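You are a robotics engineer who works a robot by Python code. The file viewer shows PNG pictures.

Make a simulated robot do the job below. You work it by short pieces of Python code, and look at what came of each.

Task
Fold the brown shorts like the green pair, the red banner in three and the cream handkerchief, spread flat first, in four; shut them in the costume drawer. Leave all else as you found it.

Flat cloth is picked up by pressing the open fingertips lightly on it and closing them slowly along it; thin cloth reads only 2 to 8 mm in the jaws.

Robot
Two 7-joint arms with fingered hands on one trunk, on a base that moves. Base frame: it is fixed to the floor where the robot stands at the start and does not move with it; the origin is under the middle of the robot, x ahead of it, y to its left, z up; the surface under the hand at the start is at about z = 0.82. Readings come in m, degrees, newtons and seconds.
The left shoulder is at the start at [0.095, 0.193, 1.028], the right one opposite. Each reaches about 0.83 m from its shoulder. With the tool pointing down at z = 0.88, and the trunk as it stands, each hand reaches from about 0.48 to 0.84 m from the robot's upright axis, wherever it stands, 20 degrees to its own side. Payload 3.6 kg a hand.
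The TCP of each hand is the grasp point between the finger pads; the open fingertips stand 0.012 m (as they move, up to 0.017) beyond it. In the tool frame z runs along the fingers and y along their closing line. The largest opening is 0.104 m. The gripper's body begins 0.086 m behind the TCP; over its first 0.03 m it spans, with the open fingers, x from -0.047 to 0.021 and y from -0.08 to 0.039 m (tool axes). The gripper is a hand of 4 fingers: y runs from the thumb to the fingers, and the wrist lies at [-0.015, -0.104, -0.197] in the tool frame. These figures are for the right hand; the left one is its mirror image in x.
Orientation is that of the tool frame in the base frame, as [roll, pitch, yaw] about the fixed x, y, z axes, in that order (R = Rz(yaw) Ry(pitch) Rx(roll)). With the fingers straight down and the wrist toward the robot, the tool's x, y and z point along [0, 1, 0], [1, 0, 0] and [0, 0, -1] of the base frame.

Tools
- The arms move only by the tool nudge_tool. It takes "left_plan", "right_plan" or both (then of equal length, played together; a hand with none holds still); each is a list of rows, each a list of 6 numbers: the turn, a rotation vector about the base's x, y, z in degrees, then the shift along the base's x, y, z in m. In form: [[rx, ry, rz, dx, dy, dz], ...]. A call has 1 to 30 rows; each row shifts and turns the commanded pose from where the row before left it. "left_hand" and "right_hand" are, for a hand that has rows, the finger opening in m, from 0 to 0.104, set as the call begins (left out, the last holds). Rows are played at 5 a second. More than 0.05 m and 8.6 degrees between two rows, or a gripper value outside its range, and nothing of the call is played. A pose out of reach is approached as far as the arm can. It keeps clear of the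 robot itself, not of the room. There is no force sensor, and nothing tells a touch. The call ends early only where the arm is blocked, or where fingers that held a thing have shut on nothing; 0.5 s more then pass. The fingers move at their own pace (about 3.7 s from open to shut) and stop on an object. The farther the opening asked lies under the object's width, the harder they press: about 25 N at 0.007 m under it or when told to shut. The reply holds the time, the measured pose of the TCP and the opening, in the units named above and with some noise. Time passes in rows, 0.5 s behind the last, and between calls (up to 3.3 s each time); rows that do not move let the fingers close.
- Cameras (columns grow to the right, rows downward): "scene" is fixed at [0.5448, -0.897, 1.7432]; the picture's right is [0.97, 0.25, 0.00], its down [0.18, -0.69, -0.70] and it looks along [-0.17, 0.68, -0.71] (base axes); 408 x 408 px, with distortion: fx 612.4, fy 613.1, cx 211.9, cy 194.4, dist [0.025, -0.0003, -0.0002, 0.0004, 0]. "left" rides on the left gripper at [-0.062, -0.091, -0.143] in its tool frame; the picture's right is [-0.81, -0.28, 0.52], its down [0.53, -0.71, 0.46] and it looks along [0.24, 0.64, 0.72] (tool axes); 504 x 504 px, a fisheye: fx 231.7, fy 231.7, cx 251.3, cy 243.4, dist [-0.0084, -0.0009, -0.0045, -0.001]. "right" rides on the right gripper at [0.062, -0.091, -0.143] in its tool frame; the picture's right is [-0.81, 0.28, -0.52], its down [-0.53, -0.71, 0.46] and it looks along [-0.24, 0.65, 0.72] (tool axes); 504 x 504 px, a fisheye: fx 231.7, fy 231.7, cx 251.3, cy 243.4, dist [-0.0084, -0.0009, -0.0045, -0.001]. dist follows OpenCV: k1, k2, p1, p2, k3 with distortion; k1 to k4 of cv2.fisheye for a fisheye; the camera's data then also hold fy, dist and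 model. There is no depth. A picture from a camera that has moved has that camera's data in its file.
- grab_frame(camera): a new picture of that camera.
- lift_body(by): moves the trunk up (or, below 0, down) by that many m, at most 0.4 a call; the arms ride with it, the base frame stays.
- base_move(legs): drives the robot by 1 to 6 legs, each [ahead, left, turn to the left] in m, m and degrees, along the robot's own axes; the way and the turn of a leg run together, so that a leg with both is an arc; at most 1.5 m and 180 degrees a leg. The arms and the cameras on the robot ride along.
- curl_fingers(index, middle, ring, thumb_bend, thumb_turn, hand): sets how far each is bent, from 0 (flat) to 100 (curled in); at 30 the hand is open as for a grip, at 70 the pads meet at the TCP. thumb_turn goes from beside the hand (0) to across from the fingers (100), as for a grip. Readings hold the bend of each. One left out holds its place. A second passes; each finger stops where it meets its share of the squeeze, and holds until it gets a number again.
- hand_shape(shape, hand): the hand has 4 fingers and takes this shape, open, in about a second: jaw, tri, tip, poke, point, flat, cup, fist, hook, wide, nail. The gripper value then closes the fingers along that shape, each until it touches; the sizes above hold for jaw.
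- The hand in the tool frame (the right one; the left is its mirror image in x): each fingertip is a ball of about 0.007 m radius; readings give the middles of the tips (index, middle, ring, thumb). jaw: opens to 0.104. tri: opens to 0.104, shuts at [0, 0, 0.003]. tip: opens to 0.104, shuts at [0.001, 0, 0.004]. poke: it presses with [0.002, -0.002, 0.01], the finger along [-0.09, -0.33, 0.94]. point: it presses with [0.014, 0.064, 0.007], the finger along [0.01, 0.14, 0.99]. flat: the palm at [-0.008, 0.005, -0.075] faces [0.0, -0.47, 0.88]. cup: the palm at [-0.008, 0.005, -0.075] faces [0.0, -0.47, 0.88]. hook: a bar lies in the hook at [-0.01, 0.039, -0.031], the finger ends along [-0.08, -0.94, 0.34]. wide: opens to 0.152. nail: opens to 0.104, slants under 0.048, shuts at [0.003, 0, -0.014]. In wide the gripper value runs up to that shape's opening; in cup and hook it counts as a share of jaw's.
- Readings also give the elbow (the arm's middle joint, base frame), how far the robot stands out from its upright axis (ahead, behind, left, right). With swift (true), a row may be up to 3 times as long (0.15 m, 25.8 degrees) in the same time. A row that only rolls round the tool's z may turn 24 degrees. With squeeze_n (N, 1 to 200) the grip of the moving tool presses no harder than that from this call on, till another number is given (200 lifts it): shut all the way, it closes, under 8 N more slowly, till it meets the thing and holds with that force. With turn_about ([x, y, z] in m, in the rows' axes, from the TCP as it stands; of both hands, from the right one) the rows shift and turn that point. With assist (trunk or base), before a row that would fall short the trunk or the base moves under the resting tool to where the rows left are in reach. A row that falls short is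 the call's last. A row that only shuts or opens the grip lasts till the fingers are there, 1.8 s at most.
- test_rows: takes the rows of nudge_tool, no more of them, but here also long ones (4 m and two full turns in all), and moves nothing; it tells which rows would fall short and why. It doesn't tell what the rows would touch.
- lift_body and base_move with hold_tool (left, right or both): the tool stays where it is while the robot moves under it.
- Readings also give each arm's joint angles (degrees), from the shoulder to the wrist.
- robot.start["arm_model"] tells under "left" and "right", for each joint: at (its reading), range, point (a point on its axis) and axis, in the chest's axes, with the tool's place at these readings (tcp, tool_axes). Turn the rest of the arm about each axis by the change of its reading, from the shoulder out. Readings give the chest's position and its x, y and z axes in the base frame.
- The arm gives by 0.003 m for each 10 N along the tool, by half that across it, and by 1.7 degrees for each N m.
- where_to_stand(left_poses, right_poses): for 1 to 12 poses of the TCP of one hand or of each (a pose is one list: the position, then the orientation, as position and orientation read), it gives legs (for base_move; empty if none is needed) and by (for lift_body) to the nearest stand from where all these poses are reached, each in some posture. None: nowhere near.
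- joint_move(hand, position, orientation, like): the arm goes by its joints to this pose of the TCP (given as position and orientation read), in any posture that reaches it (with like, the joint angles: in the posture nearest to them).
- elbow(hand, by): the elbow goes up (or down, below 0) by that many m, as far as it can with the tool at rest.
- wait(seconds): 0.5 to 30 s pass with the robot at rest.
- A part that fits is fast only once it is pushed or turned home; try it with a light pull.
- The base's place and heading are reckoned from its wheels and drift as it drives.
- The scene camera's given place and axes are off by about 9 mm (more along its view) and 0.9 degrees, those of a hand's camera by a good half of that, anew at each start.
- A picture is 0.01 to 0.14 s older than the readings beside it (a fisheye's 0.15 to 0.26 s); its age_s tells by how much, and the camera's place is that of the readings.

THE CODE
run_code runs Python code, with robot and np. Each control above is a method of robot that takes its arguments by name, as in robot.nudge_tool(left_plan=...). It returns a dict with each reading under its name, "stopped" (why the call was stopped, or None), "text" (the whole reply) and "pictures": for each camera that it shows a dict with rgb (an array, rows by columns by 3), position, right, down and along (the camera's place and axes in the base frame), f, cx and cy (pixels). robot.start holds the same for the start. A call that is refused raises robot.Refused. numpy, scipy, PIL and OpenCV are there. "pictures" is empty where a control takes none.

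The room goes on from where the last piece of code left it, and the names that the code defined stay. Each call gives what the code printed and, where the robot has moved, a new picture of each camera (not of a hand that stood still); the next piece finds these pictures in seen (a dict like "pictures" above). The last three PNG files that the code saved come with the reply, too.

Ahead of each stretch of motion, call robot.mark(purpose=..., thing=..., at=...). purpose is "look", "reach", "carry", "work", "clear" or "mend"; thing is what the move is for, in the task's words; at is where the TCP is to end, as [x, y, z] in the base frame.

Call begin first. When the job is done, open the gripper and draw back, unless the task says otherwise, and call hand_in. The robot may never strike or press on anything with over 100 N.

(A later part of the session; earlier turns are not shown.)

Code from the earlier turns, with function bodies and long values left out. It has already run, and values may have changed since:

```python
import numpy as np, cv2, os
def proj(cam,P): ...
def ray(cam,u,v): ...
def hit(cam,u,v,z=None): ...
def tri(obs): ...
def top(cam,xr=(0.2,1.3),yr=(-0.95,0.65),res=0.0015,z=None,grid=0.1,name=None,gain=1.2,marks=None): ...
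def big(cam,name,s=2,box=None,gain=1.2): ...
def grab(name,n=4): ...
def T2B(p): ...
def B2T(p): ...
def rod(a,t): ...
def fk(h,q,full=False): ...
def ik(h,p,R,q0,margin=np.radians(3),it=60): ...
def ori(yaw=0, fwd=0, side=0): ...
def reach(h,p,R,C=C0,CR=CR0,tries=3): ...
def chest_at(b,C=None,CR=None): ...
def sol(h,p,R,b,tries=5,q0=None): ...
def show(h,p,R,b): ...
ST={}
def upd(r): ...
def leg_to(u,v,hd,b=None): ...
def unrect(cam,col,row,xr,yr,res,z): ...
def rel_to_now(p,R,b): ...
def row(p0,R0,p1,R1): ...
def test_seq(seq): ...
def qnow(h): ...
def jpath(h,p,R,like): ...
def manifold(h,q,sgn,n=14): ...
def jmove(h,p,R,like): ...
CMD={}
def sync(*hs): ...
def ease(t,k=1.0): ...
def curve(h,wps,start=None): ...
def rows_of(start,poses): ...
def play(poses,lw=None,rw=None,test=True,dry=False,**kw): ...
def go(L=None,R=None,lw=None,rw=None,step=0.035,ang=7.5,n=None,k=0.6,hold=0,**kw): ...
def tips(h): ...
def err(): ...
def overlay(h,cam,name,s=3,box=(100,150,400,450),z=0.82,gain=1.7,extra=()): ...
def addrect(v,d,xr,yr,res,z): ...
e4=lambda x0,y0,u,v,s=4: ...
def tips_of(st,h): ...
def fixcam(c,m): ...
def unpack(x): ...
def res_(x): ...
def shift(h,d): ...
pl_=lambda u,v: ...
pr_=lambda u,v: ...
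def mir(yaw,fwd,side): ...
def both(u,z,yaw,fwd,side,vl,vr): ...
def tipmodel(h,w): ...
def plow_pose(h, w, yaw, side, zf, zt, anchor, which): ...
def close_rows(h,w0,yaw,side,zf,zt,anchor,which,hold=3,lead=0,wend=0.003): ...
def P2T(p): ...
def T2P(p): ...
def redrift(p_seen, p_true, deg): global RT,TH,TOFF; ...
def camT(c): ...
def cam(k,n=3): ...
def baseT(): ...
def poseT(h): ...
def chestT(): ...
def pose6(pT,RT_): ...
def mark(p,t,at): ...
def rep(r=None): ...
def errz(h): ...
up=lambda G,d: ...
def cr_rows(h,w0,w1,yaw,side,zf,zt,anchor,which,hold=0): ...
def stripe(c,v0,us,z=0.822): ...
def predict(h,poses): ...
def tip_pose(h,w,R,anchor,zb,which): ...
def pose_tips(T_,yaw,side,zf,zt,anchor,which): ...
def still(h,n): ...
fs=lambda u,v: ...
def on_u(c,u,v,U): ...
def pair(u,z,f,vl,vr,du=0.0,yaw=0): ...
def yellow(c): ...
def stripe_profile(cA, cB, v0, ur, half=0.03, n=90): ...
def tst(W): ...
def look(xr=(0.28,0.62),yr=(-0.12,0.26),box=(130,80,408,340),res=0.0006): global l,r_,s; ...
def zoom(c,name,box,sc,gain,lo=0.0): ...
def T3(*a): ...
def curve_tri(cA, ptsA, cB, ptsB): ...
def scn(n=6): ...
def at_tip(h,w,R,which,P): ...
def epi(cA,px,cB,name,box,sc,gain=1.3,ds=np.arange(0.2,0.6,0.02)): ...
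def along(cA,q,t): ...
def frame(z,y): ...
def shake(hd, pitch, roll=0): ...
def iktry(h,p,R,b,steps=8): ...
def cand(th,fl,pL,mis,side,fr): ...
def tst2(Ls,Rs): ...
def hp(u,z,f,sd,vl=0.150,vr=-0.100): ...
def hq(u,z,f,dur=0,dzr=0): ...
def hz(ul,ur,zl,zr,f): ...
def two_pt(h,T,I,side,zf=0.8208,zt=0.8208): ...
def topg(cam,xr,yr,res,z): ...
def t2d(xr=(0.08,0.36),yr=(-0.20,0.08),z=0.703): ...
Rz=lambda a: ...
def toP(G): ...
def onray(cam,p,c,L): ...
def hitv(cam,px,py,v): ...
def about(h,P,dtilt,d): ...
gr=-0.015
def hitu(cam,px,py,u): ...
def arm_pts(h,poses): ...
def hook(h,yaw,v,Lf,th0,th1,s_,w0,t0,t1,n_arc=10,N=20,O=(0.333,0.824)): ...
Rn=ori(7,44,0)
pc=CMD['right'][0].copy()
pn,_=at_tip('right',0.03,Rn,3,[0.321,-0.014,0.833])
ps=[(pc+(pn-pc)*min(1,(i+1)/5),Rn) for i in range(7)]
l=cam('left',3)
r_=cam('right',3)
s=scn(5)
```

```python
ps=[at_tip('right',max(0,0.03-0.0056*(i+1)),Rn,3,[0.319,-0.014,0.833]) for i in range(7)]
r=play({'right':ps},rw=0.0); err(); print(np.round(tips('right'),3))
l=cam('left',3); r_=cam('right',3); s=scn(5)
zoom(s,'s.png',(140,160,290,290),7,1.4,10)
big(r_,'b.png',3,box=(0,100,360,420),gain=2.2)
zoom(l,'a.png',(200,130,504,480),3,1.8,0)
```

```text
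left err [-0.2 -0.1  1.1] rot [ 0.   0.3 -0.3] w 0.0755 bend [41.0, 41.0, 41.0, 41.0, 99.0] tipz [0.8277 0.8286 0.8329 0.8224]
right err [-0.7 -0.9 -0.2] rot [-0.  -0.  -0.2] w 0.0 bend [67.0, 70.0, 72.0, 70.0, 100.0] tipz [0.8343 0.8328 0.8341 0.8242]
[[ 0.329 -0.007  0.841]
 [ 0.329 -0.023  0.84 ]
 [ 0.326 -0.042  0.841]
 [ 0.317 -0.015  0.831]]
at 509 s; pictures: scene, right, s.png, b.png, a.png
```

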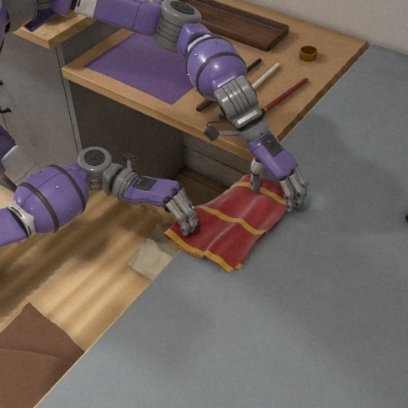

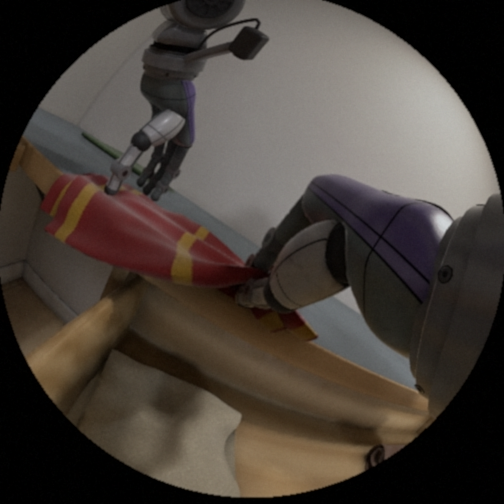

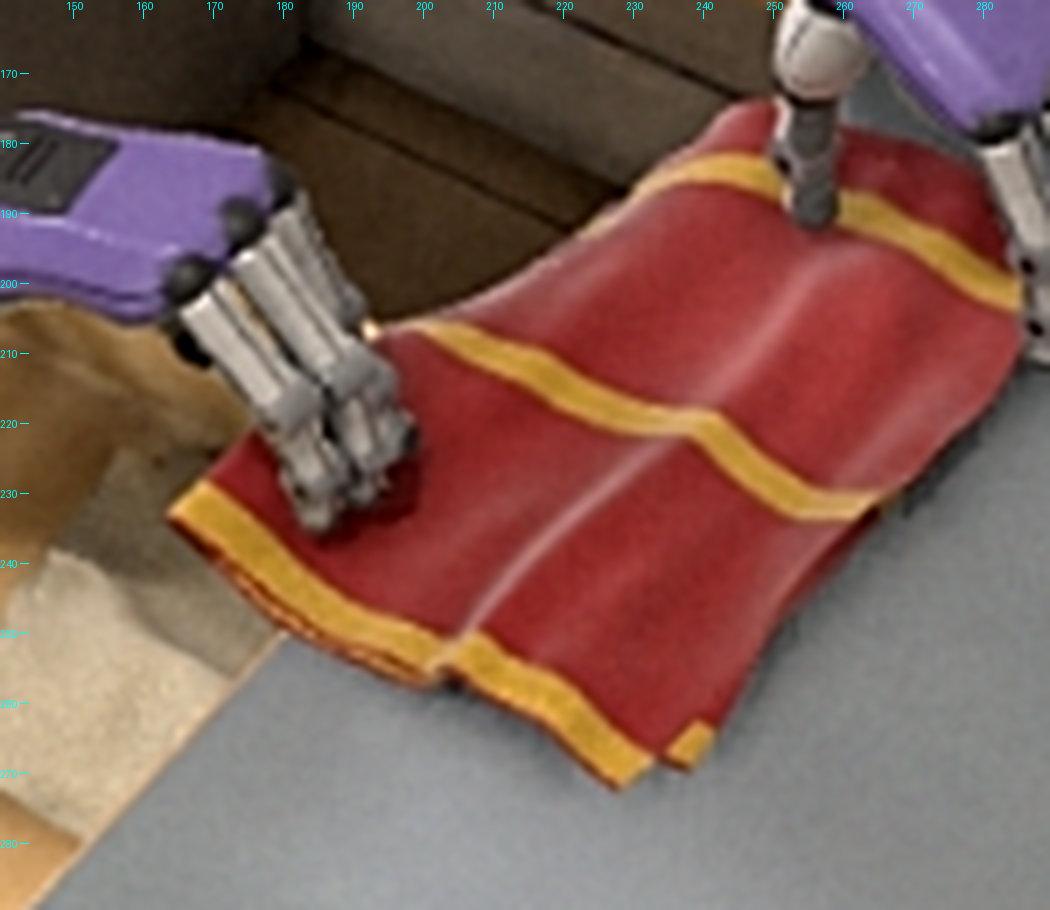

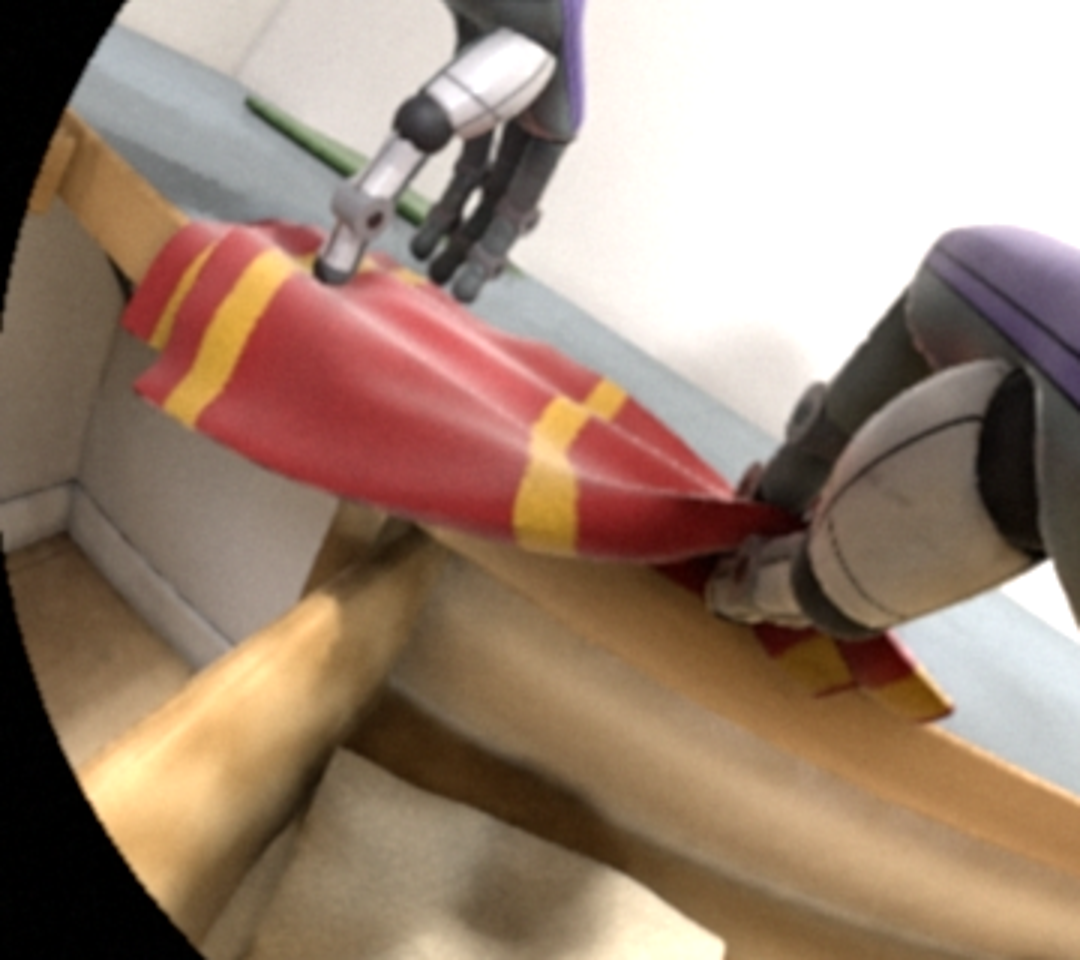

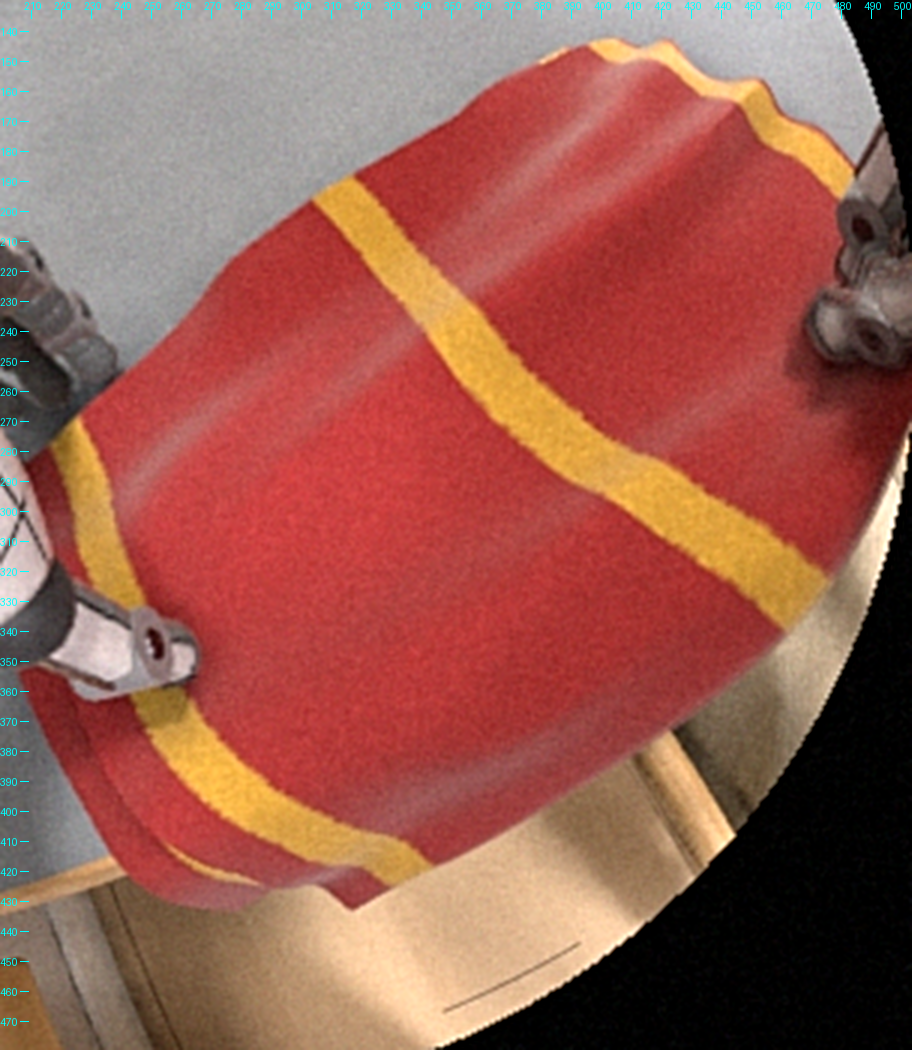

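```python
gl=0.132
LE=ori(-10,44,0)
pc,Rc=CMD['left']
PL=at_tip('left',0.1,LE,3,[0.25,gl+0.012,0.778])
W=[(pc+np.array([-0.005,0,0.025]),Rc),(np.array([0.33,0.142,0.868]),ori(-10,24,0)),PL]
pr2=CMD['right'][0]+np.array([0.002,0,0.018])
Wr=[(pr2,ori(7,44,10))]
print(arm_pts('left',W),predict('left',W)); go(L=W,R=Wr,dry=True)
```

```text
[(array([0.297, 0.171, 1.048]), array([0.049, 0.321, 1.041])), (array([0.16 , 0.187, 1.006]), array([-0.044,  0.393,  1.011])), (array([0.083, 0.189, 0.89 ]), array([-0.128,  0.381,  0.939]))] (np.float64(0.835), np.float64(0.879), array([ 50.,  49., -55., 114., -38., -36.,  87.]))
N 8
TEST: every row is in reach
left fingertips at the last pose, as now bent (base frame): [[0.362, -0.02, 0.848], [0.372, -0.006, 0.849], [0.379, 0.009, 0.852], [0.311, 0.02, 0.787]]
right fingertips at the last pose, as now bent (base frame): [[0.315, -0.143, 0.86], [0.313, -0.163, 0.857], [0.304, -0.176, 0.856], [0.306, -0.147, 0.85]]
at 509 s; pictures: scene
```

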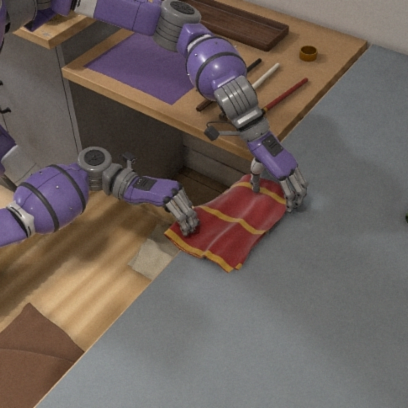

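```python
import inspect
print(baseT(), chestT())
print(poseT('left'), poseT('right'))
print(tips('left'), tips('right'))
print(W, Wr, PL)
```

```text
<lambda> (G, d)
[-0.24322347 -0.0498612   7.        ] (array([-0.1869851 , -0.04272988,  1.1515    ]), array([[ 0.85889904, -0.12195557,  0.49745292],
       [ 0.10548646,  0.99251606,  0.06110912],
       [-0.5012    ,  0.        ,  0.8653    ]]))
(array([0.41846429, 0.14310988, 0.8357    ]), array([[ 0.12705977,  0.98914948,  0.07375042],
       [ 0.99185667, -0.12735731, -0.00067343],
       [ 0.00872654,  0.07323541, -0.9972765 ]])) (array([ 0.32193168, -0.01446021,  0.8405    ]), array([[-0.11840397,  0.71427961,  0.6897718 ],
       [ 0.99296551,  0.08517269,  0.08225031],
       [-0.        ,  0.69465837, -0.7193398 ]]))
[[0.46207966 0.13188526 0.83472155]
 [0.46345289 0.14934517 0.83561349]
 [0.46704482 0.16477722 0.83987963]
 [0.37454133 0.14778341 0.82944047]] [[ 0.3291823  -0.00704958  0.84134911]
 [ 0.32918864 -0.0234643   0.83975634]
 [ 0.32565433 -0.04201326  0.84105819]
 [ 0.31728674 -0.01451055  0.83117466]]
[(array([0.41364351, 0.14322511, 0.85964609]), array([[ 0.12157248,  0.98948193,  0.07839421],
       [ 0.99254615, -0.1218647 , -0.0010635 ],
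       [ 0.00850118,  0.07793916, -0.99692187]])), (array([0.33 , 0.142, 0.868]), array([[ 0.17364818,  0.89966665,  0.4005574 ],
       [ 0.98480775, -0.1586355 , -0.07062908],
       [ 0.        ,  0.40673664, -0.91354546]])), (array([0.28903555, 0.13711698, 0.8204482 ]), array([[ 0.17364818,  0.70841141,  0.68410495],
       [ 0.98480775, -0.12491205, -0.12062616],
       [ 0.        ,  0.69465837, -0.7193398 ]]))] [(array([ 0.32464338, -0.01355265,  0.85871529]), array([[-0.23974491,  0.71397795,  0.65784334],
       [ 0.96276651,  0.08766547,  0.25572525],
       [ 0.12491205,  0.69465837, -0.70841141]]))] (array([0.28903555, 0.13711698, 0.8204482 ]), array([[ 0.17364818,  0.70841141,  0.68410495],
       [ 0.98480775, -0.12491205, -0.12062616],
       [ 0.        ,  0.69465837, -0.7193398 ]]))
at 509 s; pictures: none, as the robot has not moved
```

```python
cs=scn(); cl=cam('left'); cr=cam('right')
big(cs,'s.png',s=2); big(cl,'l.png',s=2,gain=1.5); big(cr,'r.png',s=2,gain=1.5)
print(ST.keys())
print({k:ST[k] for k in ST if k not in('pictures','text')})
```

```text
dict_keys(['stopped', 'time_s', 'left_position', 'left_orientation', 'left_width', 'left_shape', 'left_bend', 'left_fingertips', 'left_joint angles', 'left_elbow', 'right_position', 'right_orientation', 'right_width', 'right_shape', 'right_bend', 'right_fingertips', 'right_joint angles', 'right_elbow', 'trunk travel left (down, up)', 'robot x, y, heading', 'stands out', 'chest position', 'chest axes', 'arm_model', "left joints allow a turn about the tool's z of", "right joints allow a turn about the tool's z of", 'stopped in row 11 (left hand)', 'stopped in row 3 (left hand)', 'stopped in row 5 (left hand)'])
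{'stopped': None, 'time_s': 508.6, 'left_position': [0.4576, -0.0413, 0.8357], 'left_orientation': [175.8, -0.5, 59.5], 'left_width': 0.0755, 'left_shape': 'jaw', 'left_bend': [41.0, 41.0, 41.0, 41.0, 99.0], 'left_fingertips': [[-0.0056, 0.0445, 0.0042], [0.0119, 0.0437, 0.0034], [0.0277, 0.0456, -0.0006], [-0.001, -0.0445, 0.003]], 'left_joint angles': [95.5, 30.1, -70.7, 75.7, 45.7, -55.2, 34.4], 'left_elbow': [0.187, 0.261, 1.032], 'right_position': [0.3068, -0.1481, 0.8405], 'right_orientation': [136.0, 0.0, 73.6], 'right_width': 0.0, 'right_shape': 'jaw', 'right_bend': [67.0, 70.0, 72.0, 70.0, 100.0], 'right_fingertips': [[0.0065, 0.0064, 0.005], [-0.0098, 0.0039, 0.0048], [-0.0278, 0.0007, -0.0001], [0.0005, -0.0098, 0.0035]], 'right_joint angles': [71.4, 30.0, -79.5, 110.5, -34.9, -76.9, 88.2], 'right_elbow': [-0.061, -0.343, 0.931], 'trunk travel left (down, up)': [-0.375, 0.161], 'robot x, y, heading': [-0.2266, 0.042, -16.2], 'stands out': [0.75, 0.27, 0.4, 0.39], 'chest position': [-0.1721, 0.0264, 1.1515], 'chest axes': [[0.831, -0.2414, -0.5012], [0.2789, 0.9603, 0.0], [0.4813, -0.1398, 0.8653]], 'arm_model': {'left': {'at': [132.49, 54.18, -65.13, 121.38, 74.4, -98.12, 62.2], 'range': [[-66.0, 170.0], [-23.0, 147.0], [-147.0, 147.0], [2.0, 144.0], [-164.0, 164.0], [-115.0, 115.0], [-172.0, 172.0]], 'point': [[0.02, 0.1246, 0.0], [0.02, 0.1926, 0.0], [0.0604, 0.2685, 0.037], [0.1622, 0.4301, 0.1469], [0.1765, 0.3615, 0.2135], [0.1757, 0.1901, 0.3081], [0.2284, 0.19, 0.2925]], 'axis': [[0.0, -1.0, 0.0], [-0.6755, 0.0, 0.7374], [-0.4316, -0.8108, -0.3953], [0.8643, -0.2462, -0.4387], [0.0042, 0.8755, -0.4831], [-0.252, -0.4666, -0.8478], [-0.9586, 0.0004, 0.2847]], 'slides': [False, False, False, False, False, False, False], 'tcp': [0.3769, 0.175, 0.2115], 'tool_axes':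 [[0.0003, 1.0, -0.0003], [0.8043, -0.0001, 0.5942], [0.5942, -0.0004, -0.8043]]}, 'right': {'at': [27.0, 118.69, 20.67, 118.86, 94.56, -55.43, 43.94], 'range': [[-66.0, 170.0], [-23.0, 147.0], [-147.0, 147.0], [2.0, 144.0], [-164.0, 164.0], [-115.0, 115.0], [-172.0, 172.0]], 'point': [[0.02, -0.1246, 0.0], [0.02, -0.1926, 0.0], [-0.0004, -0.2747, 0.04], [-0.0278, -0.4614, 0.1539], [0.042, -0.4287, 0.2122], [0.1815, -0.3167, 0.292], [0.2342, -0.3167, 0.2763]], 'axis': [[0.0, -1.0, 0.0], [-0.891, 0.0, -0.454], [-0.218, -0.8772, 0.4277], [-0.6872, 0.4491, 0.571], [0.7122, 0.5718, 0.4073], [0.1977, -0.7201, 0.6651], [0.9587, 0.0007, -0.2843]], 'slides': [False, False, False, False, False, False, False], 'tcp': [0.3827, -0.3016, 0.1955], 'tool_axes': [[-0.0007, 1.0, 0.0002], [0.804, 0.0004, 0.5946], [0.5946, 0.0006, -0.804]]}}, "left joints allow a turn about the tool's z of": [60.0, -80.0], "right joints allow a turn about the tool's z of": [140.0, -110.0], 'stopped in row 11 (left hand)': 'the arm was blocked; the commanded pose is now the measured one', 'stopped in row 3 (left hand)': 'the held thing left the tool; the commanded pose is now the measured one', 'stopped in row 5 (left hand)': 'the held thing left the tool; the commanded pose is now the measured one'}
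at 509 s; pictures: s.png, l.png, r.png
```

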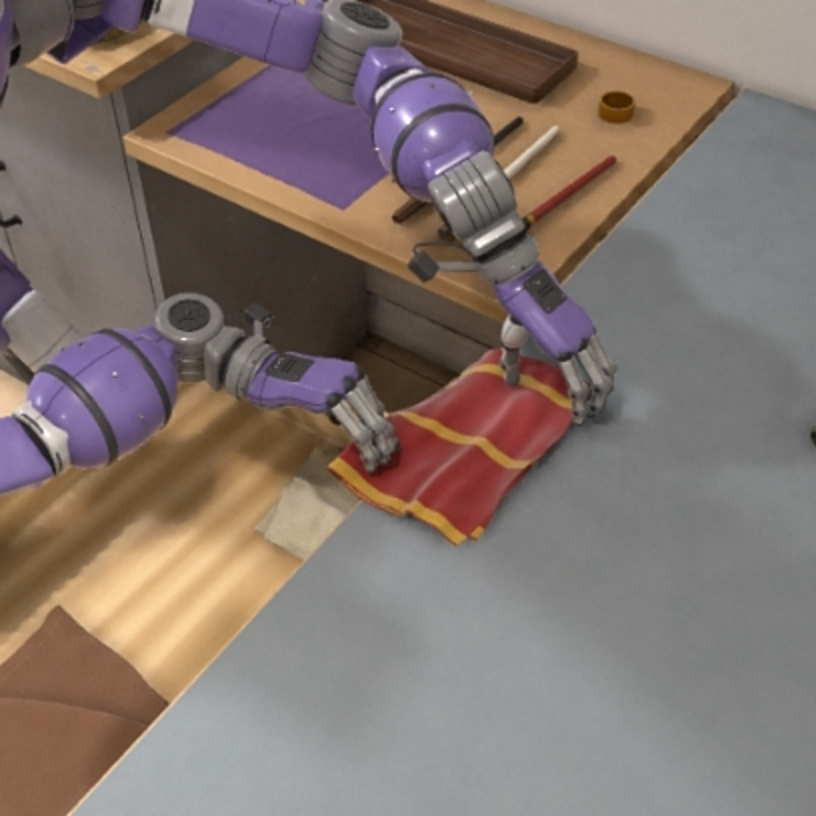

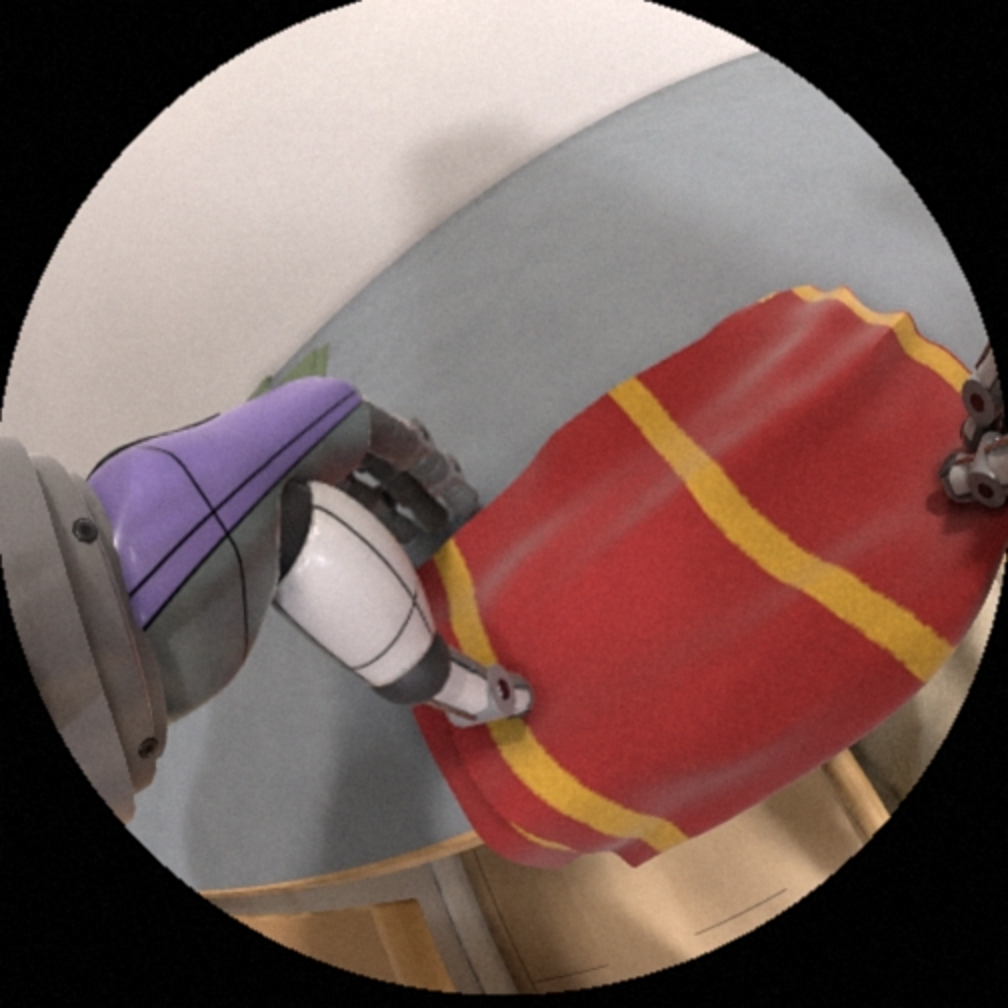

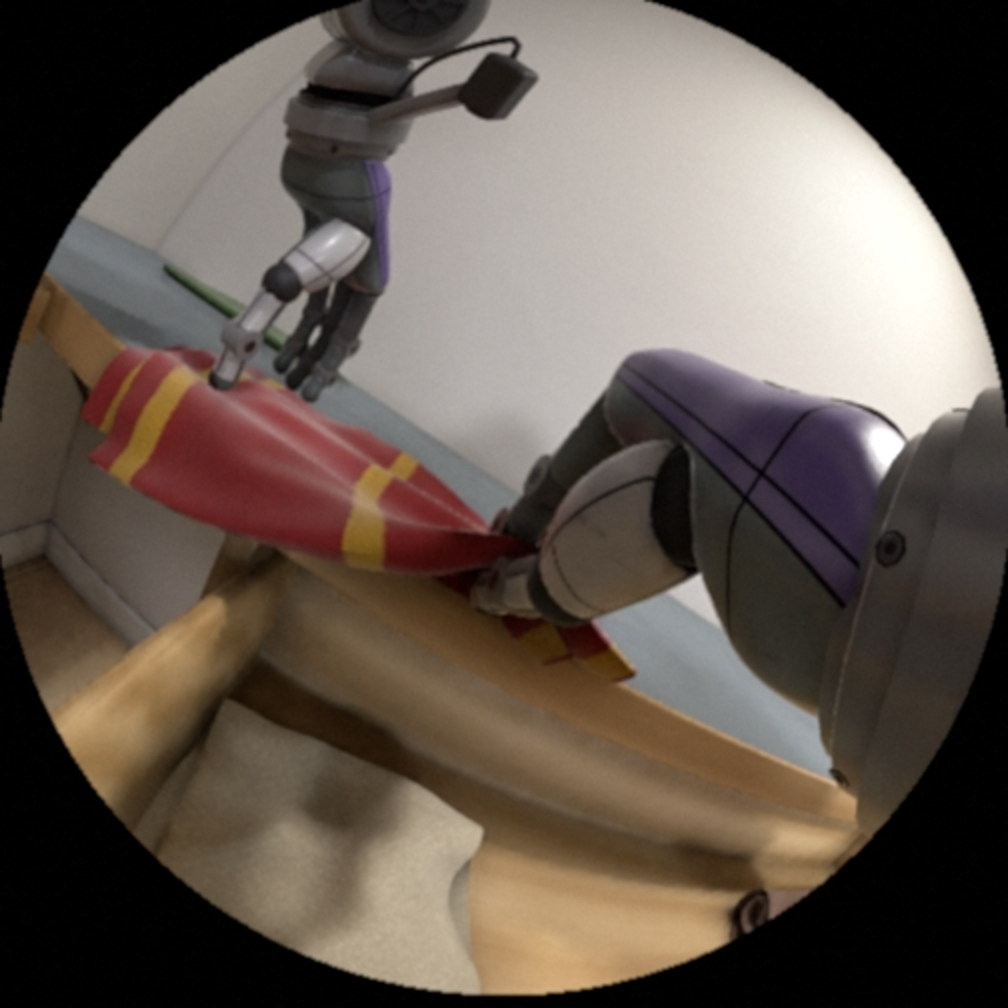

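```python
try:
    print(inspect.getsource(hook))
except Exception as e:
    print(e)
import dis
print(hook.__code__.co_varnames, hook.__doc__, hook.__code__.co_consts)
for px,py in [(130,142),(495,320),(735,85)]:
    print(hit(cs,px/2,py/2,0.82))
print(tipmodel('left',0.1), tipmodel('left',0.03), tipmodel('left',0.0))
```

```text
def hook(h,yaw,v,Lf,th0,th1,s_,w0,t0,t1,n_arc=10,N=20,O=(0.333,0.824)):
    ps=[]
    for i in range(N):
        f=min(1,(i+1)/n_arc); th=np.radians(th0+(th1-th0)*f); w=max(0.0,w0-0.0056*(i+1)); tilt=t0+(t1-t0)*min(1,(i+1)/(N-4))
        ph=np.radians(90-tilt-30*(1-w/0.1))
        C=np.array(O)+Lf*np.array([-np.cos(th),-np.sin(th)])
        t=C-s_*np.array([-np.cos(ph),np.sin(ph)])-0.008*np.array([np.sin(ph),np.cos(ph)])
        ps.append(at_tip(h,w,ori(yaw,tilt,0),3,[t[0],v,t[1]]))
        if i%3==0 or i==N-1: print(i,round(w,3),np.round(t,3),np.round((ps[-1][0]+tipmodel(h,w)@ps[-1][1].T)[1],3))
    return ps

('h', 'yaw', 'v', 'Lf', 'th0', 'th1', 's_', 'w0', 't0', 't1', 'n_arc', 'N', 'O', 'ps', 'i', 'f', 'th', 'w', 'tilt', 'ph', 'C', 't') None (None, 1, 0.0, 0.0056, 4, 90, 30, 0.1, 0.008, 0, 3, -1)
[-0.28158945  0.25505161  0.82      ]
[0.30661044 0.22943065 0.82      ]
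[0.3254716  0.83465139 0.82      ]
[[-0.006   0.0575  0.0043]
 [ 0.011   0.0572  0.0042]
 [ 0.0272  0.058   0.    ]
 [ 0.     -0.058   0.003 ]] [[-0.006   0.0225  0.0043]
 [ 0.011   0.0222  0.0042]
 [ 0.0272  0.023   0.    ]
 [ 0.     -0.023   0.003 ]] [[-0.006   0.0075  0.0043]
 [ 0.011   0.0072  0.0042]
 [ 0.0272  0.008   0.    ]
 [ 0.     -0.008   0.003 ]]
at 509 s; pictures: none, as the robot has not moved
```

```python
print(predict('left',W))
mark('reach','red banner',PL[0])
go(L=W,R=Wr,lw=0.1,step=0.02,hold=1)
print(err()); print(tips('left')); print(ST['left_elbow'], ST['right_width'])
cs=scn(); cl=cam('left'); cr=cam('right')
big(cs,'s.png',s=2); big(cl,'l.png',s=2,gain=1.5); big(cr,'r.png',s=2,gain=1.5)
```

```text
(np.float64(0.835), np.float64(0.879), array([ 50.,  49., -55., 114., -38., -36.,  87.]))
left err [-0.2  0.1 -0. ] rot [ 0.2 -0.  -0. ] w 0.0954 bend [32.0, 32.0, 32.0, 35.0, 97.0] tipz [0.851  0.8504 0.853  0.7718]
right err [-0.9 -0.5 -0.4] rot [ 0.   0.  -0.2] w 0.0 bend [68.0, 70.0, 72.0, 70.0, 100.0] tipz [0.8512 0.8488 0.8484 0.8422]
None
[[0.33015708 0.12332349 0.8580258 ]
 [0.33372383 0.14036543 0.85736967]
 [0.33449032 0.15667093 0.86000843]
 [0.24968593 0.14449538 0.77880361]]
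[0.046, 0.392, 0.936] 0.0
at 513 s; pictures: scene, right, left, s.png, l.png, r.png
```

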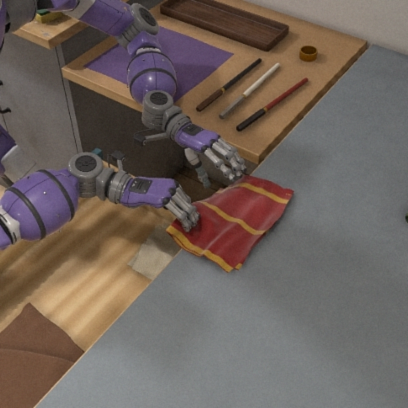

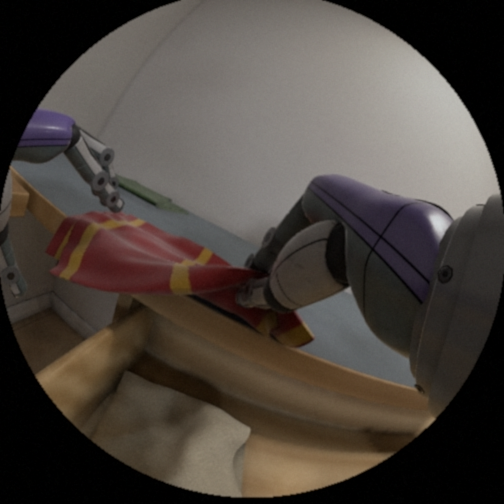

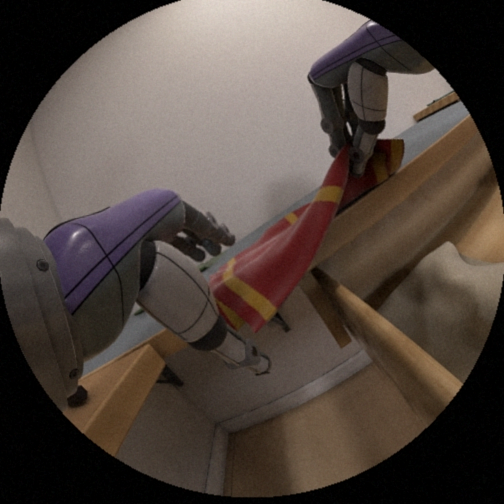

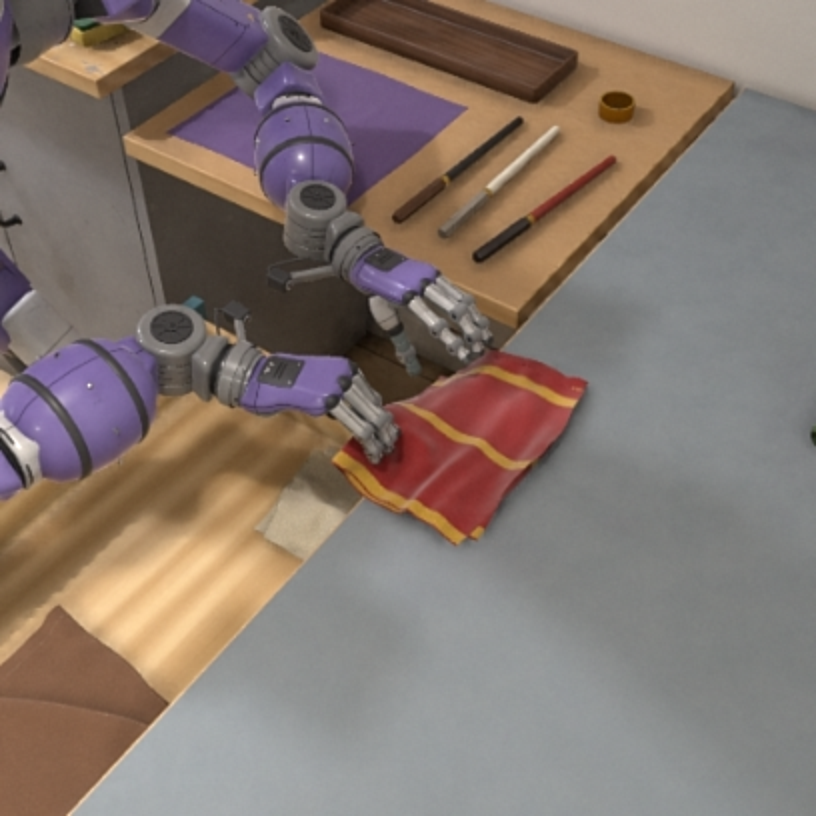

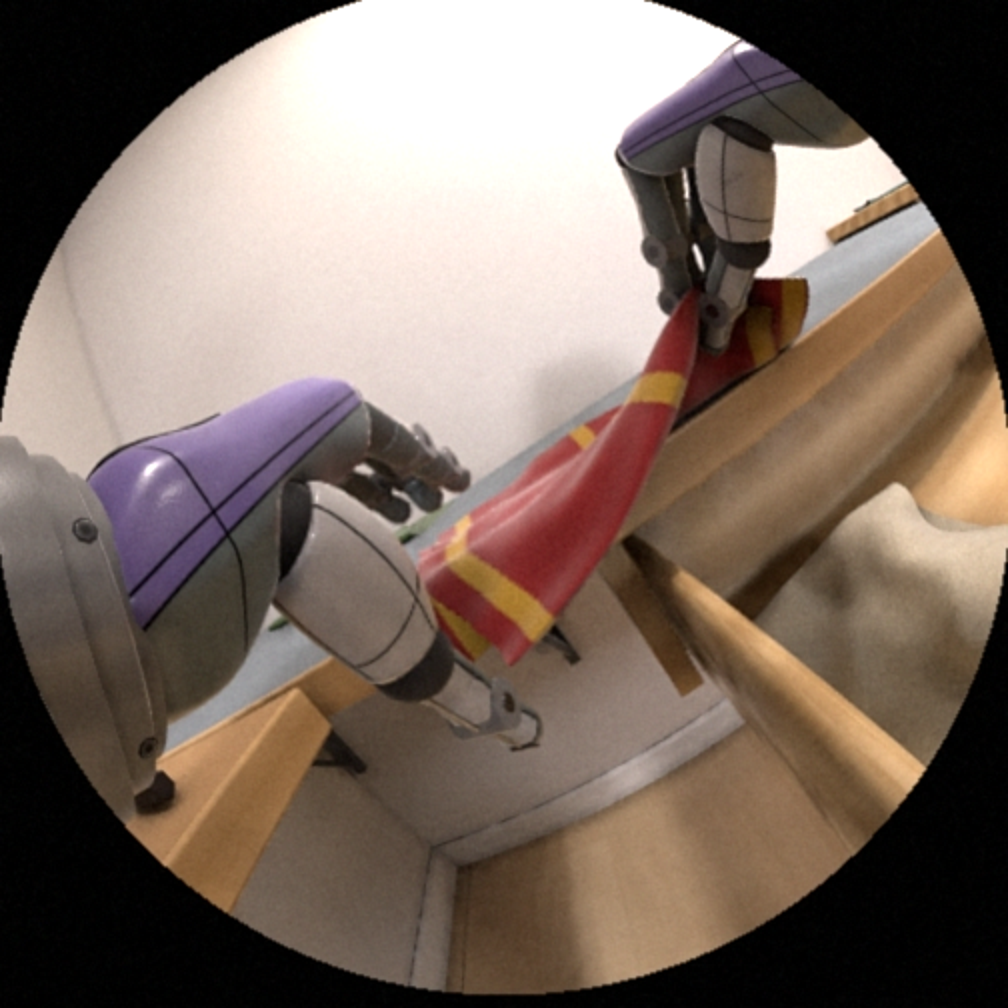

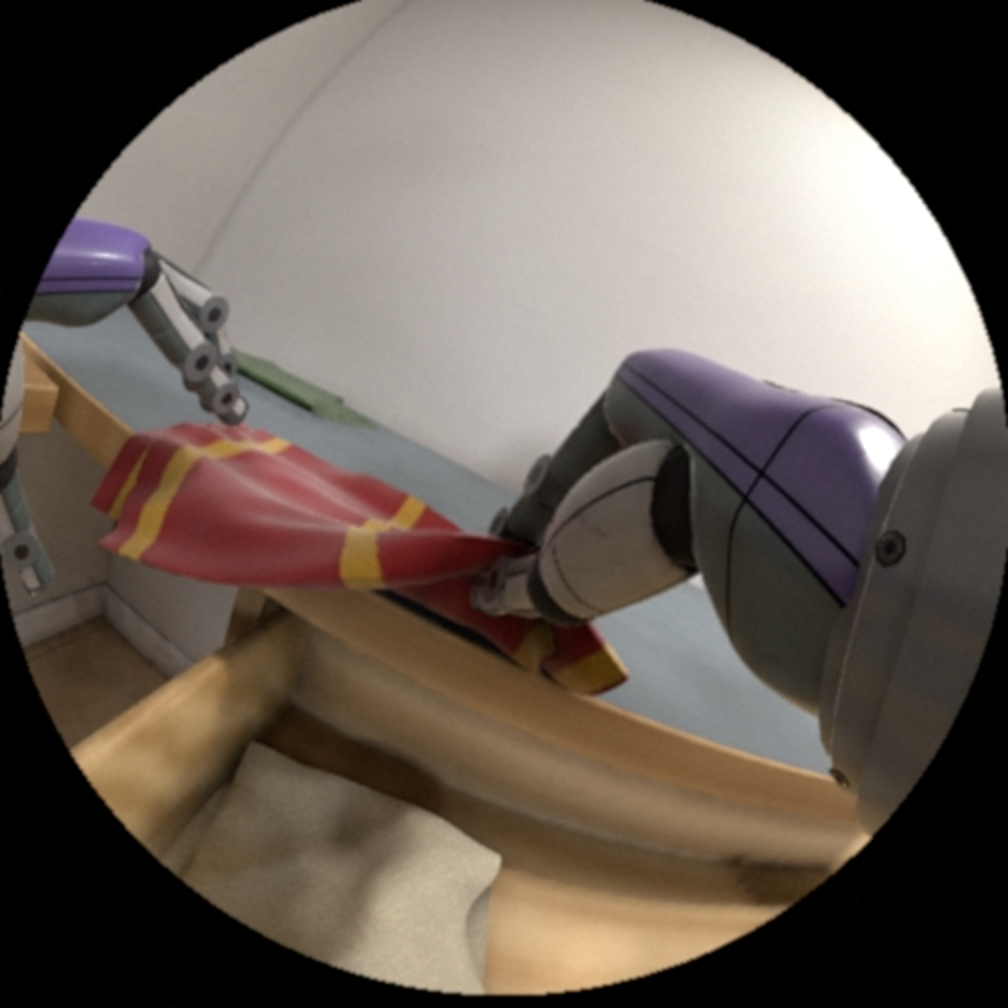

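```python
zoom(cl,'l.png',(190,240,340,390),7,2.2); zoom(cr,'r.png',(20,190,170,340),7,2.0)
print(T3((cl,256,332),(cr,50,271)))
print(T3((cl,237,329),(cr,56,259)))
print(T3((cl,271,317),(cr,63,279)))
```

```text
(array([0.2861, 0.1446, 0.7848]), array([0.0011, 0.0011]))
(array([0.308 , 0.1625, 0.7855]), array([0.0008, 0.0008]))
(array([0.2887, 0.1275, 0.7874]), array([0.0004, 0.0004]))
at 513 s; pictures: l.png, r.png
```

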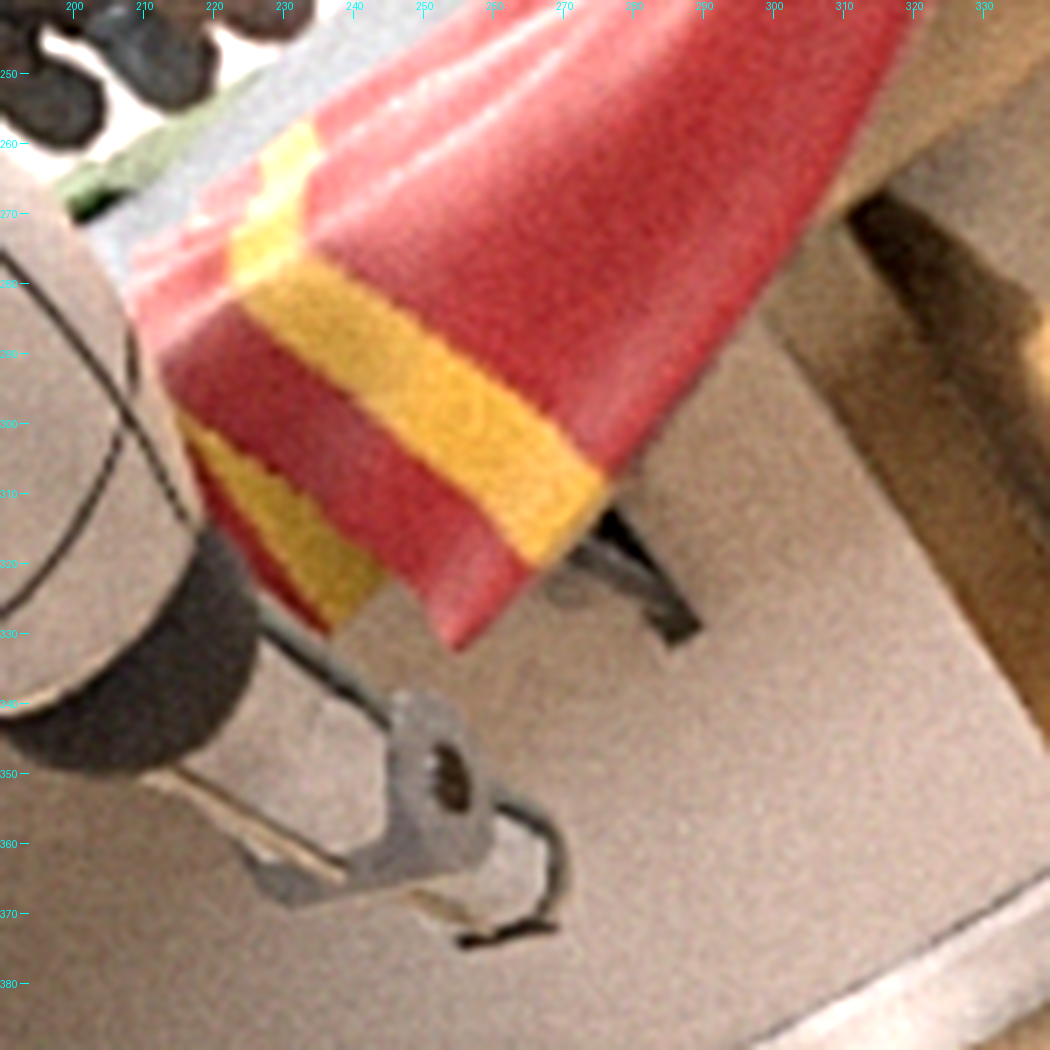

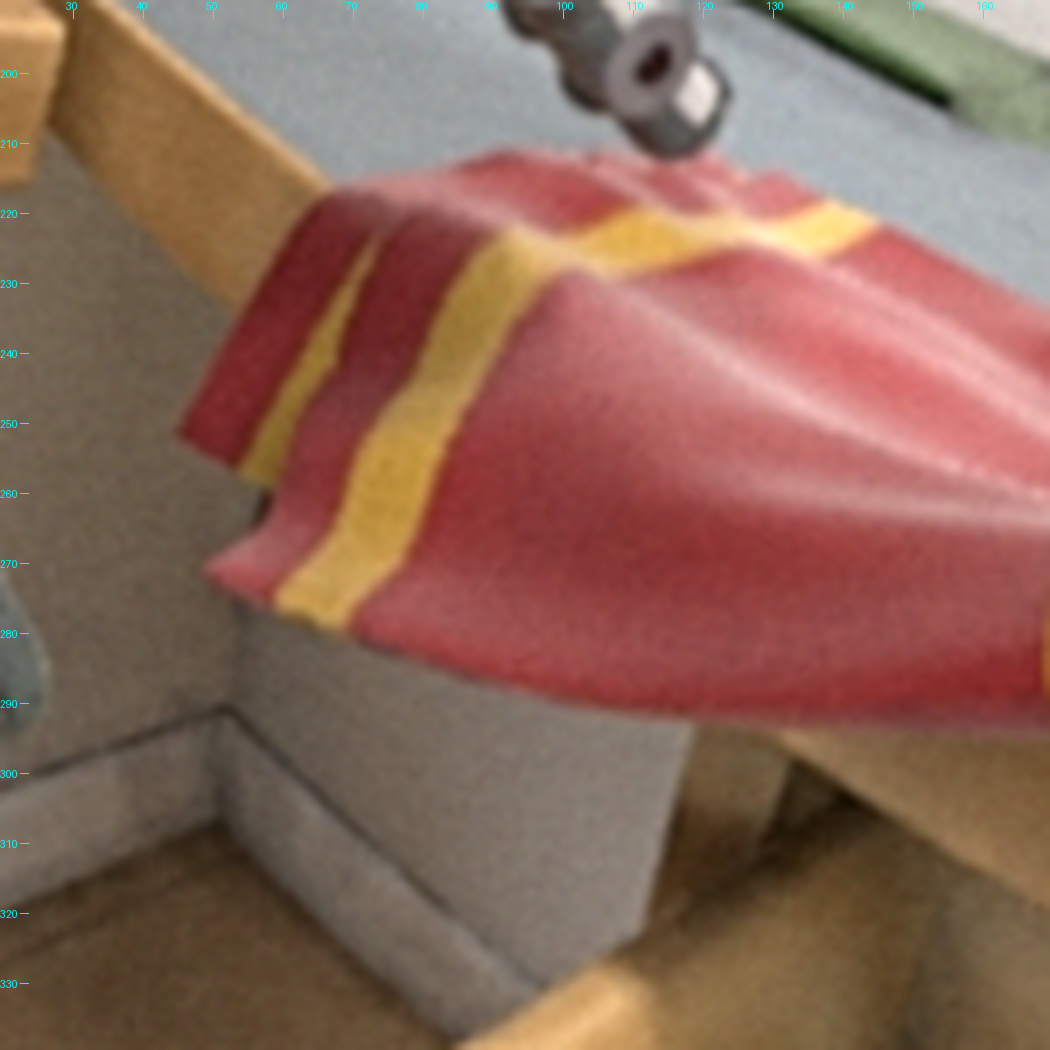

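```python
print(cl['position'],cr['position'],np.linalg.norm(np.array(cl['position'])-np.array(cr['position'])))
for tilt in (44,49,55):
    A=[at_tip('left',0.104,ori(-10,tilt,0),3,[0.275,0.137,0.757]),at_tip('left',0.104,ori(-10,tilt,0),3,[0.323,0.128,0.759])]
    print(tilt,A[-1][0].round(3),predict('left',A),arm_pts('left',A), (A[-1][0]+tipmodel('left',0.104)@A[-1][1].T)[:3].round(3))
```

```text
[0.11703832 0.09662177 0.85884803] [ 0.15427792 -0.00143429  0.90232903] 0.11354460232900374
44 [0.363 0.121 0.803] (np.float64(0.816), np.float64(0.859), array([ 59.,  38., -56.,  97., -37., -29.,  85.])) [(array([0.109, 0.181, 0.87 ]), array([-0.114,  0.359,  0.921])), (array([0.157, 0.172, 0.872]), array([-0.076,  0.338,  0.919]))] [[0.408 0.107 0.841]
 [0.41  0.124 0.841]
 [0.411 0.14  0.845]]
49 [0.36  0.122 0.806] (np.float64(0.801), np.float64(0.844), array([ 53.,  36., -50.,  96., -51., -26.,  93.])) [(array([0.1  , 0.183, 0.855]), array([-0.131,  0.349,  0.907])), (array([0.148, 0.174, 0.857]), array([-0.093,  0.328,  0.904]))] [[0.4   0.108 0.848]
 [0.403 0.125 0.848]
 [0.403 0.142 0.852]]
55 [0.354 0.122 0.81 ] (np.float64(0.782), np.float64(0.825), array([ 47.,  32., -44.,  94., -72., -23., 107.])) [(array([0.091, 0.185, 0.836]), array([-0.152,  0.333,  0.89 ])), (array([0.139, 0.176, 0.838]), array([-0.112,  0.311,  0.885]))] [[0.391 0.11  0.856]
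 [0.393 0.127 0.856]
 [0.393 0.143 0.859]]
at 513 s; pictures: none, as the robot has not moved
```

```python
eL=np.array([(256,332),(267,320),(277,308),(290,292),(300,278),(310,261),(320,243)],float)
eR=np.array([(50,271),(60,277),(70,280),(80,285),(100,290),(120,292),(140,293),(160,294)],float)
def dens(e,n=80):
    t=np.linspace(0,len(e)-1,n); return np.c_[np.interp(t,range(len(e)),e[:,0]),np.interp(t,range(len(e)),e[:,1])]
dL=dens(eL); dR=dens(eR)
for v in (0.13,0.12,0.11,0.10,0.09,0.07):
    a=np.array([hitv(cl,x,y,v) for x,y in dL]); b=np.array([hitv(cr,x,y,v) for x,y in dR])
    D=np.linalg.norm(a[:,None]-b[None],axis=2); i,j=np.unravel_index(D.argmin(),D.shape); print(v,a[i].round(3),b[j].round(3),D.min().round(4))
print('thumb joint',T3((cl,254,352),(cr,11,276)), tips('left')[3])
print('table edge', [hitu(cr,x,y,0.333).round(3) for x,y in [(30,190),(66,216),(300,343),(400,385)]])
```

```text
0.13 [0.291 0.13  0.786] [0.291 0.13  0.787] 0.0004
0.12 [0.294 0.12  0.789] [0.293 0.12  0.789] 0.0007
0.11 [0.291 0.11  0.793] [0.291 0.11  0.793] 0.0006
0.1 [0.287 0.1   0.798] [0.286 0.1   0.799] 0.0008
0.09 [0.304 0.09  0.797] [0.302 0.09  0.796] 0.0015
0.07 [0.327 0.07  0.798] [0.327 0.07  0.798] 0.0001
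thumb joint (array([0.2359, 0.1388, 0.7955]), array([0.0002, 0.0002])) [0.24968593 0.14449538 0.77880361]
table edge [array([0.333, 0.285, 0.814]), array([0.333, 0.189, 0.818]), array([ 0.333, -0.077,  0.825]), array([ 0.333, -0.221,  0.817])]
at 513 s; pictures: none, as the robot has not moved
```

```python
def hk(h,yaw,v,th,w,tilt,Lf=0.053,s_=0.042,O=(0.333,0.824)):
    th=np.radians(th); ph=np.radians(90-tilt-30*(1-w/0.1))
    C=np.array(O)+Lf*np.array([-np.cos(th),-np.sin(th)])
    t=C-s_*np.array([-np.cos(ph),np.sin(ph)])-0.008*np.array([np.sin(ph),np.cos(ph)])
    return at_tip(h,w,ori(yaw,tilt,0),3,[t[0],v,t[1]])
def tp(h,w,P): return (P[0]+tipmodel(h,w)@P[1].T).round(3)
for th,w,t in [(39,0.104,50),(25,0.104,50),(10,0.104,50),(0,0.06,48),(-10,0.03,46),(-22,0,44)]:
    P=hk('left',-10,0.12,th,w,t); print(th,w,tp('left',w,P)[[3,0]])
mark('reach','red banner',hk('left',-10,0.12,39,0.104,50)[0])
r=upd(robot.elbow(hand='left',by=0.08)); print(r['text'][:300]); print(ST['left_elbow'],ST['left_joint angles'],err())
A=[at_tip('left',0.104,ori(-10,50,0),3,[0.275,0.128,0.755]),hk('left',-10,0.12,39,0.104,50)]
print(predict('left',A),arm_pts('left',A))
```

```text
39 0.104 [[0.318 0.12  0.757]
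 [0.394 0.101 0.848]]
25 0.104 [[0.311 0.12  0.768]
 [0.387 0.101 0.859]]
10 0.104 [[0.307 0.12  0.781]
 [0.383 0.101 0.872]]
0 0.06 [[0.312 0.12  0.796]
 [0.362 0.105 0.851]]
-10 0.03 [[0.316 0.12  0.809]
 [0.347 0.108 0.841]]
-22 0 [[0.322 0.12  0.825]
 [0.333 0.112 0.834]]
time_s: 514.1
left_position: [0.3361, 0.0042, 0.8204]
left_orientation: [136.0, -0.2, 56.9]
left_width: 0.0954
left_shape: jaw
left_bend: [32.0, 32.0, 32.0, 35.0, 97.0]
left_fingertips: [[-0.0064, 0.0572, 0.0029], [0.011, 0.0571, 0.0038], [0.0272, 0.0574, 0.0005], [0.0002, -0.0575, 0.0023]]
left_joi
left err [-0.2 -0.1 -0. ] rot [ 0.2 -0.   0.1] w 0.0954 bend [32.0, 32.0, 32.0, 35.0, 97.0] tipz [0.851  0.8504 0.853  0.7718]
right err [-0.7 -0.5 -0.4] rot [ 0.   0.  -0.2] w 0.0 bend [68.0, 70.0, 72.0, 70.0, 100.0] tipz [0.8512 0.8488 0.8484 0.8422]
[0.119, 0.389, 1.014] [82.6, 54.5, -95.8, 114.3, -43.4, -51.1, 111.0] None
(np.float64(0.8), np.float64(0.925), array([ 81.,  43., -93.,  97., -53., -48., 120.])) [(array([0.098, 0.174, 0.85 ]), array([-0.049,  0.382,  0.987])), (array([0.141, 0.166, 0.852]), array([-0.024,  0.363,  0.985]))]
at 514 s; pictures: scene
```

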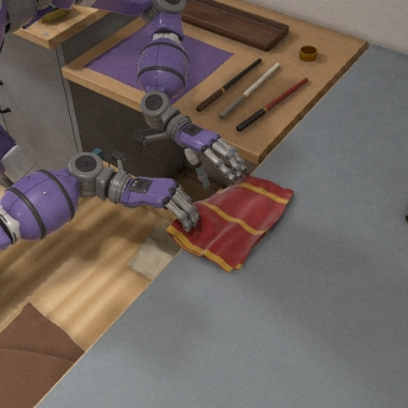

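```python
A=[at_tip('left',0.104,ori(-10,49,0),3,[0.275,0.129,0.759]),hk('left',-10,0.12,39,0.104,50)]
go(L=A,lw=0.104,step=0.014,hold=1)
print(err()); print(tips('left')); print(ST['left_elbow'])
cs=scn(); cl=cam('left'); cr=cam('right')
big(cs,'s.png',s=2); zoom(cl,'l.png',(150,170,400,420),4,2.0); zoom(cr,'r.png',(0,150,250,400),4,2.0)
```

```text
left err [-0.4 -0.4 -0.3] rot [-0.2  0.1 -0. ] w 0.0958 bend [31.0, 30.0, 30.0, 34.0, 97.0] tipz [0.8407 0.8395 0.8421 0.7502]
right err [-0.7 -0.5 -0.4] rot [ 0.   0.  -0.2] w 0.0 bend [68.0, 70.0, 72.0, 70.0, 100.0] tipz [0.8512 0.8488 0.8484 0.8422]
None
[[0.39295841 0.10068782 0.84767271]
 [0.3948368  0.11771619 0.84645356]
 [0.39560964 0.13403916 0.84905805]
 [0.31638744 0.11874266 0.75717834]]
[0.137, 0.335, 0.984]
at 519 s; pictures: scene, left, s.png, l.png, r.png
```

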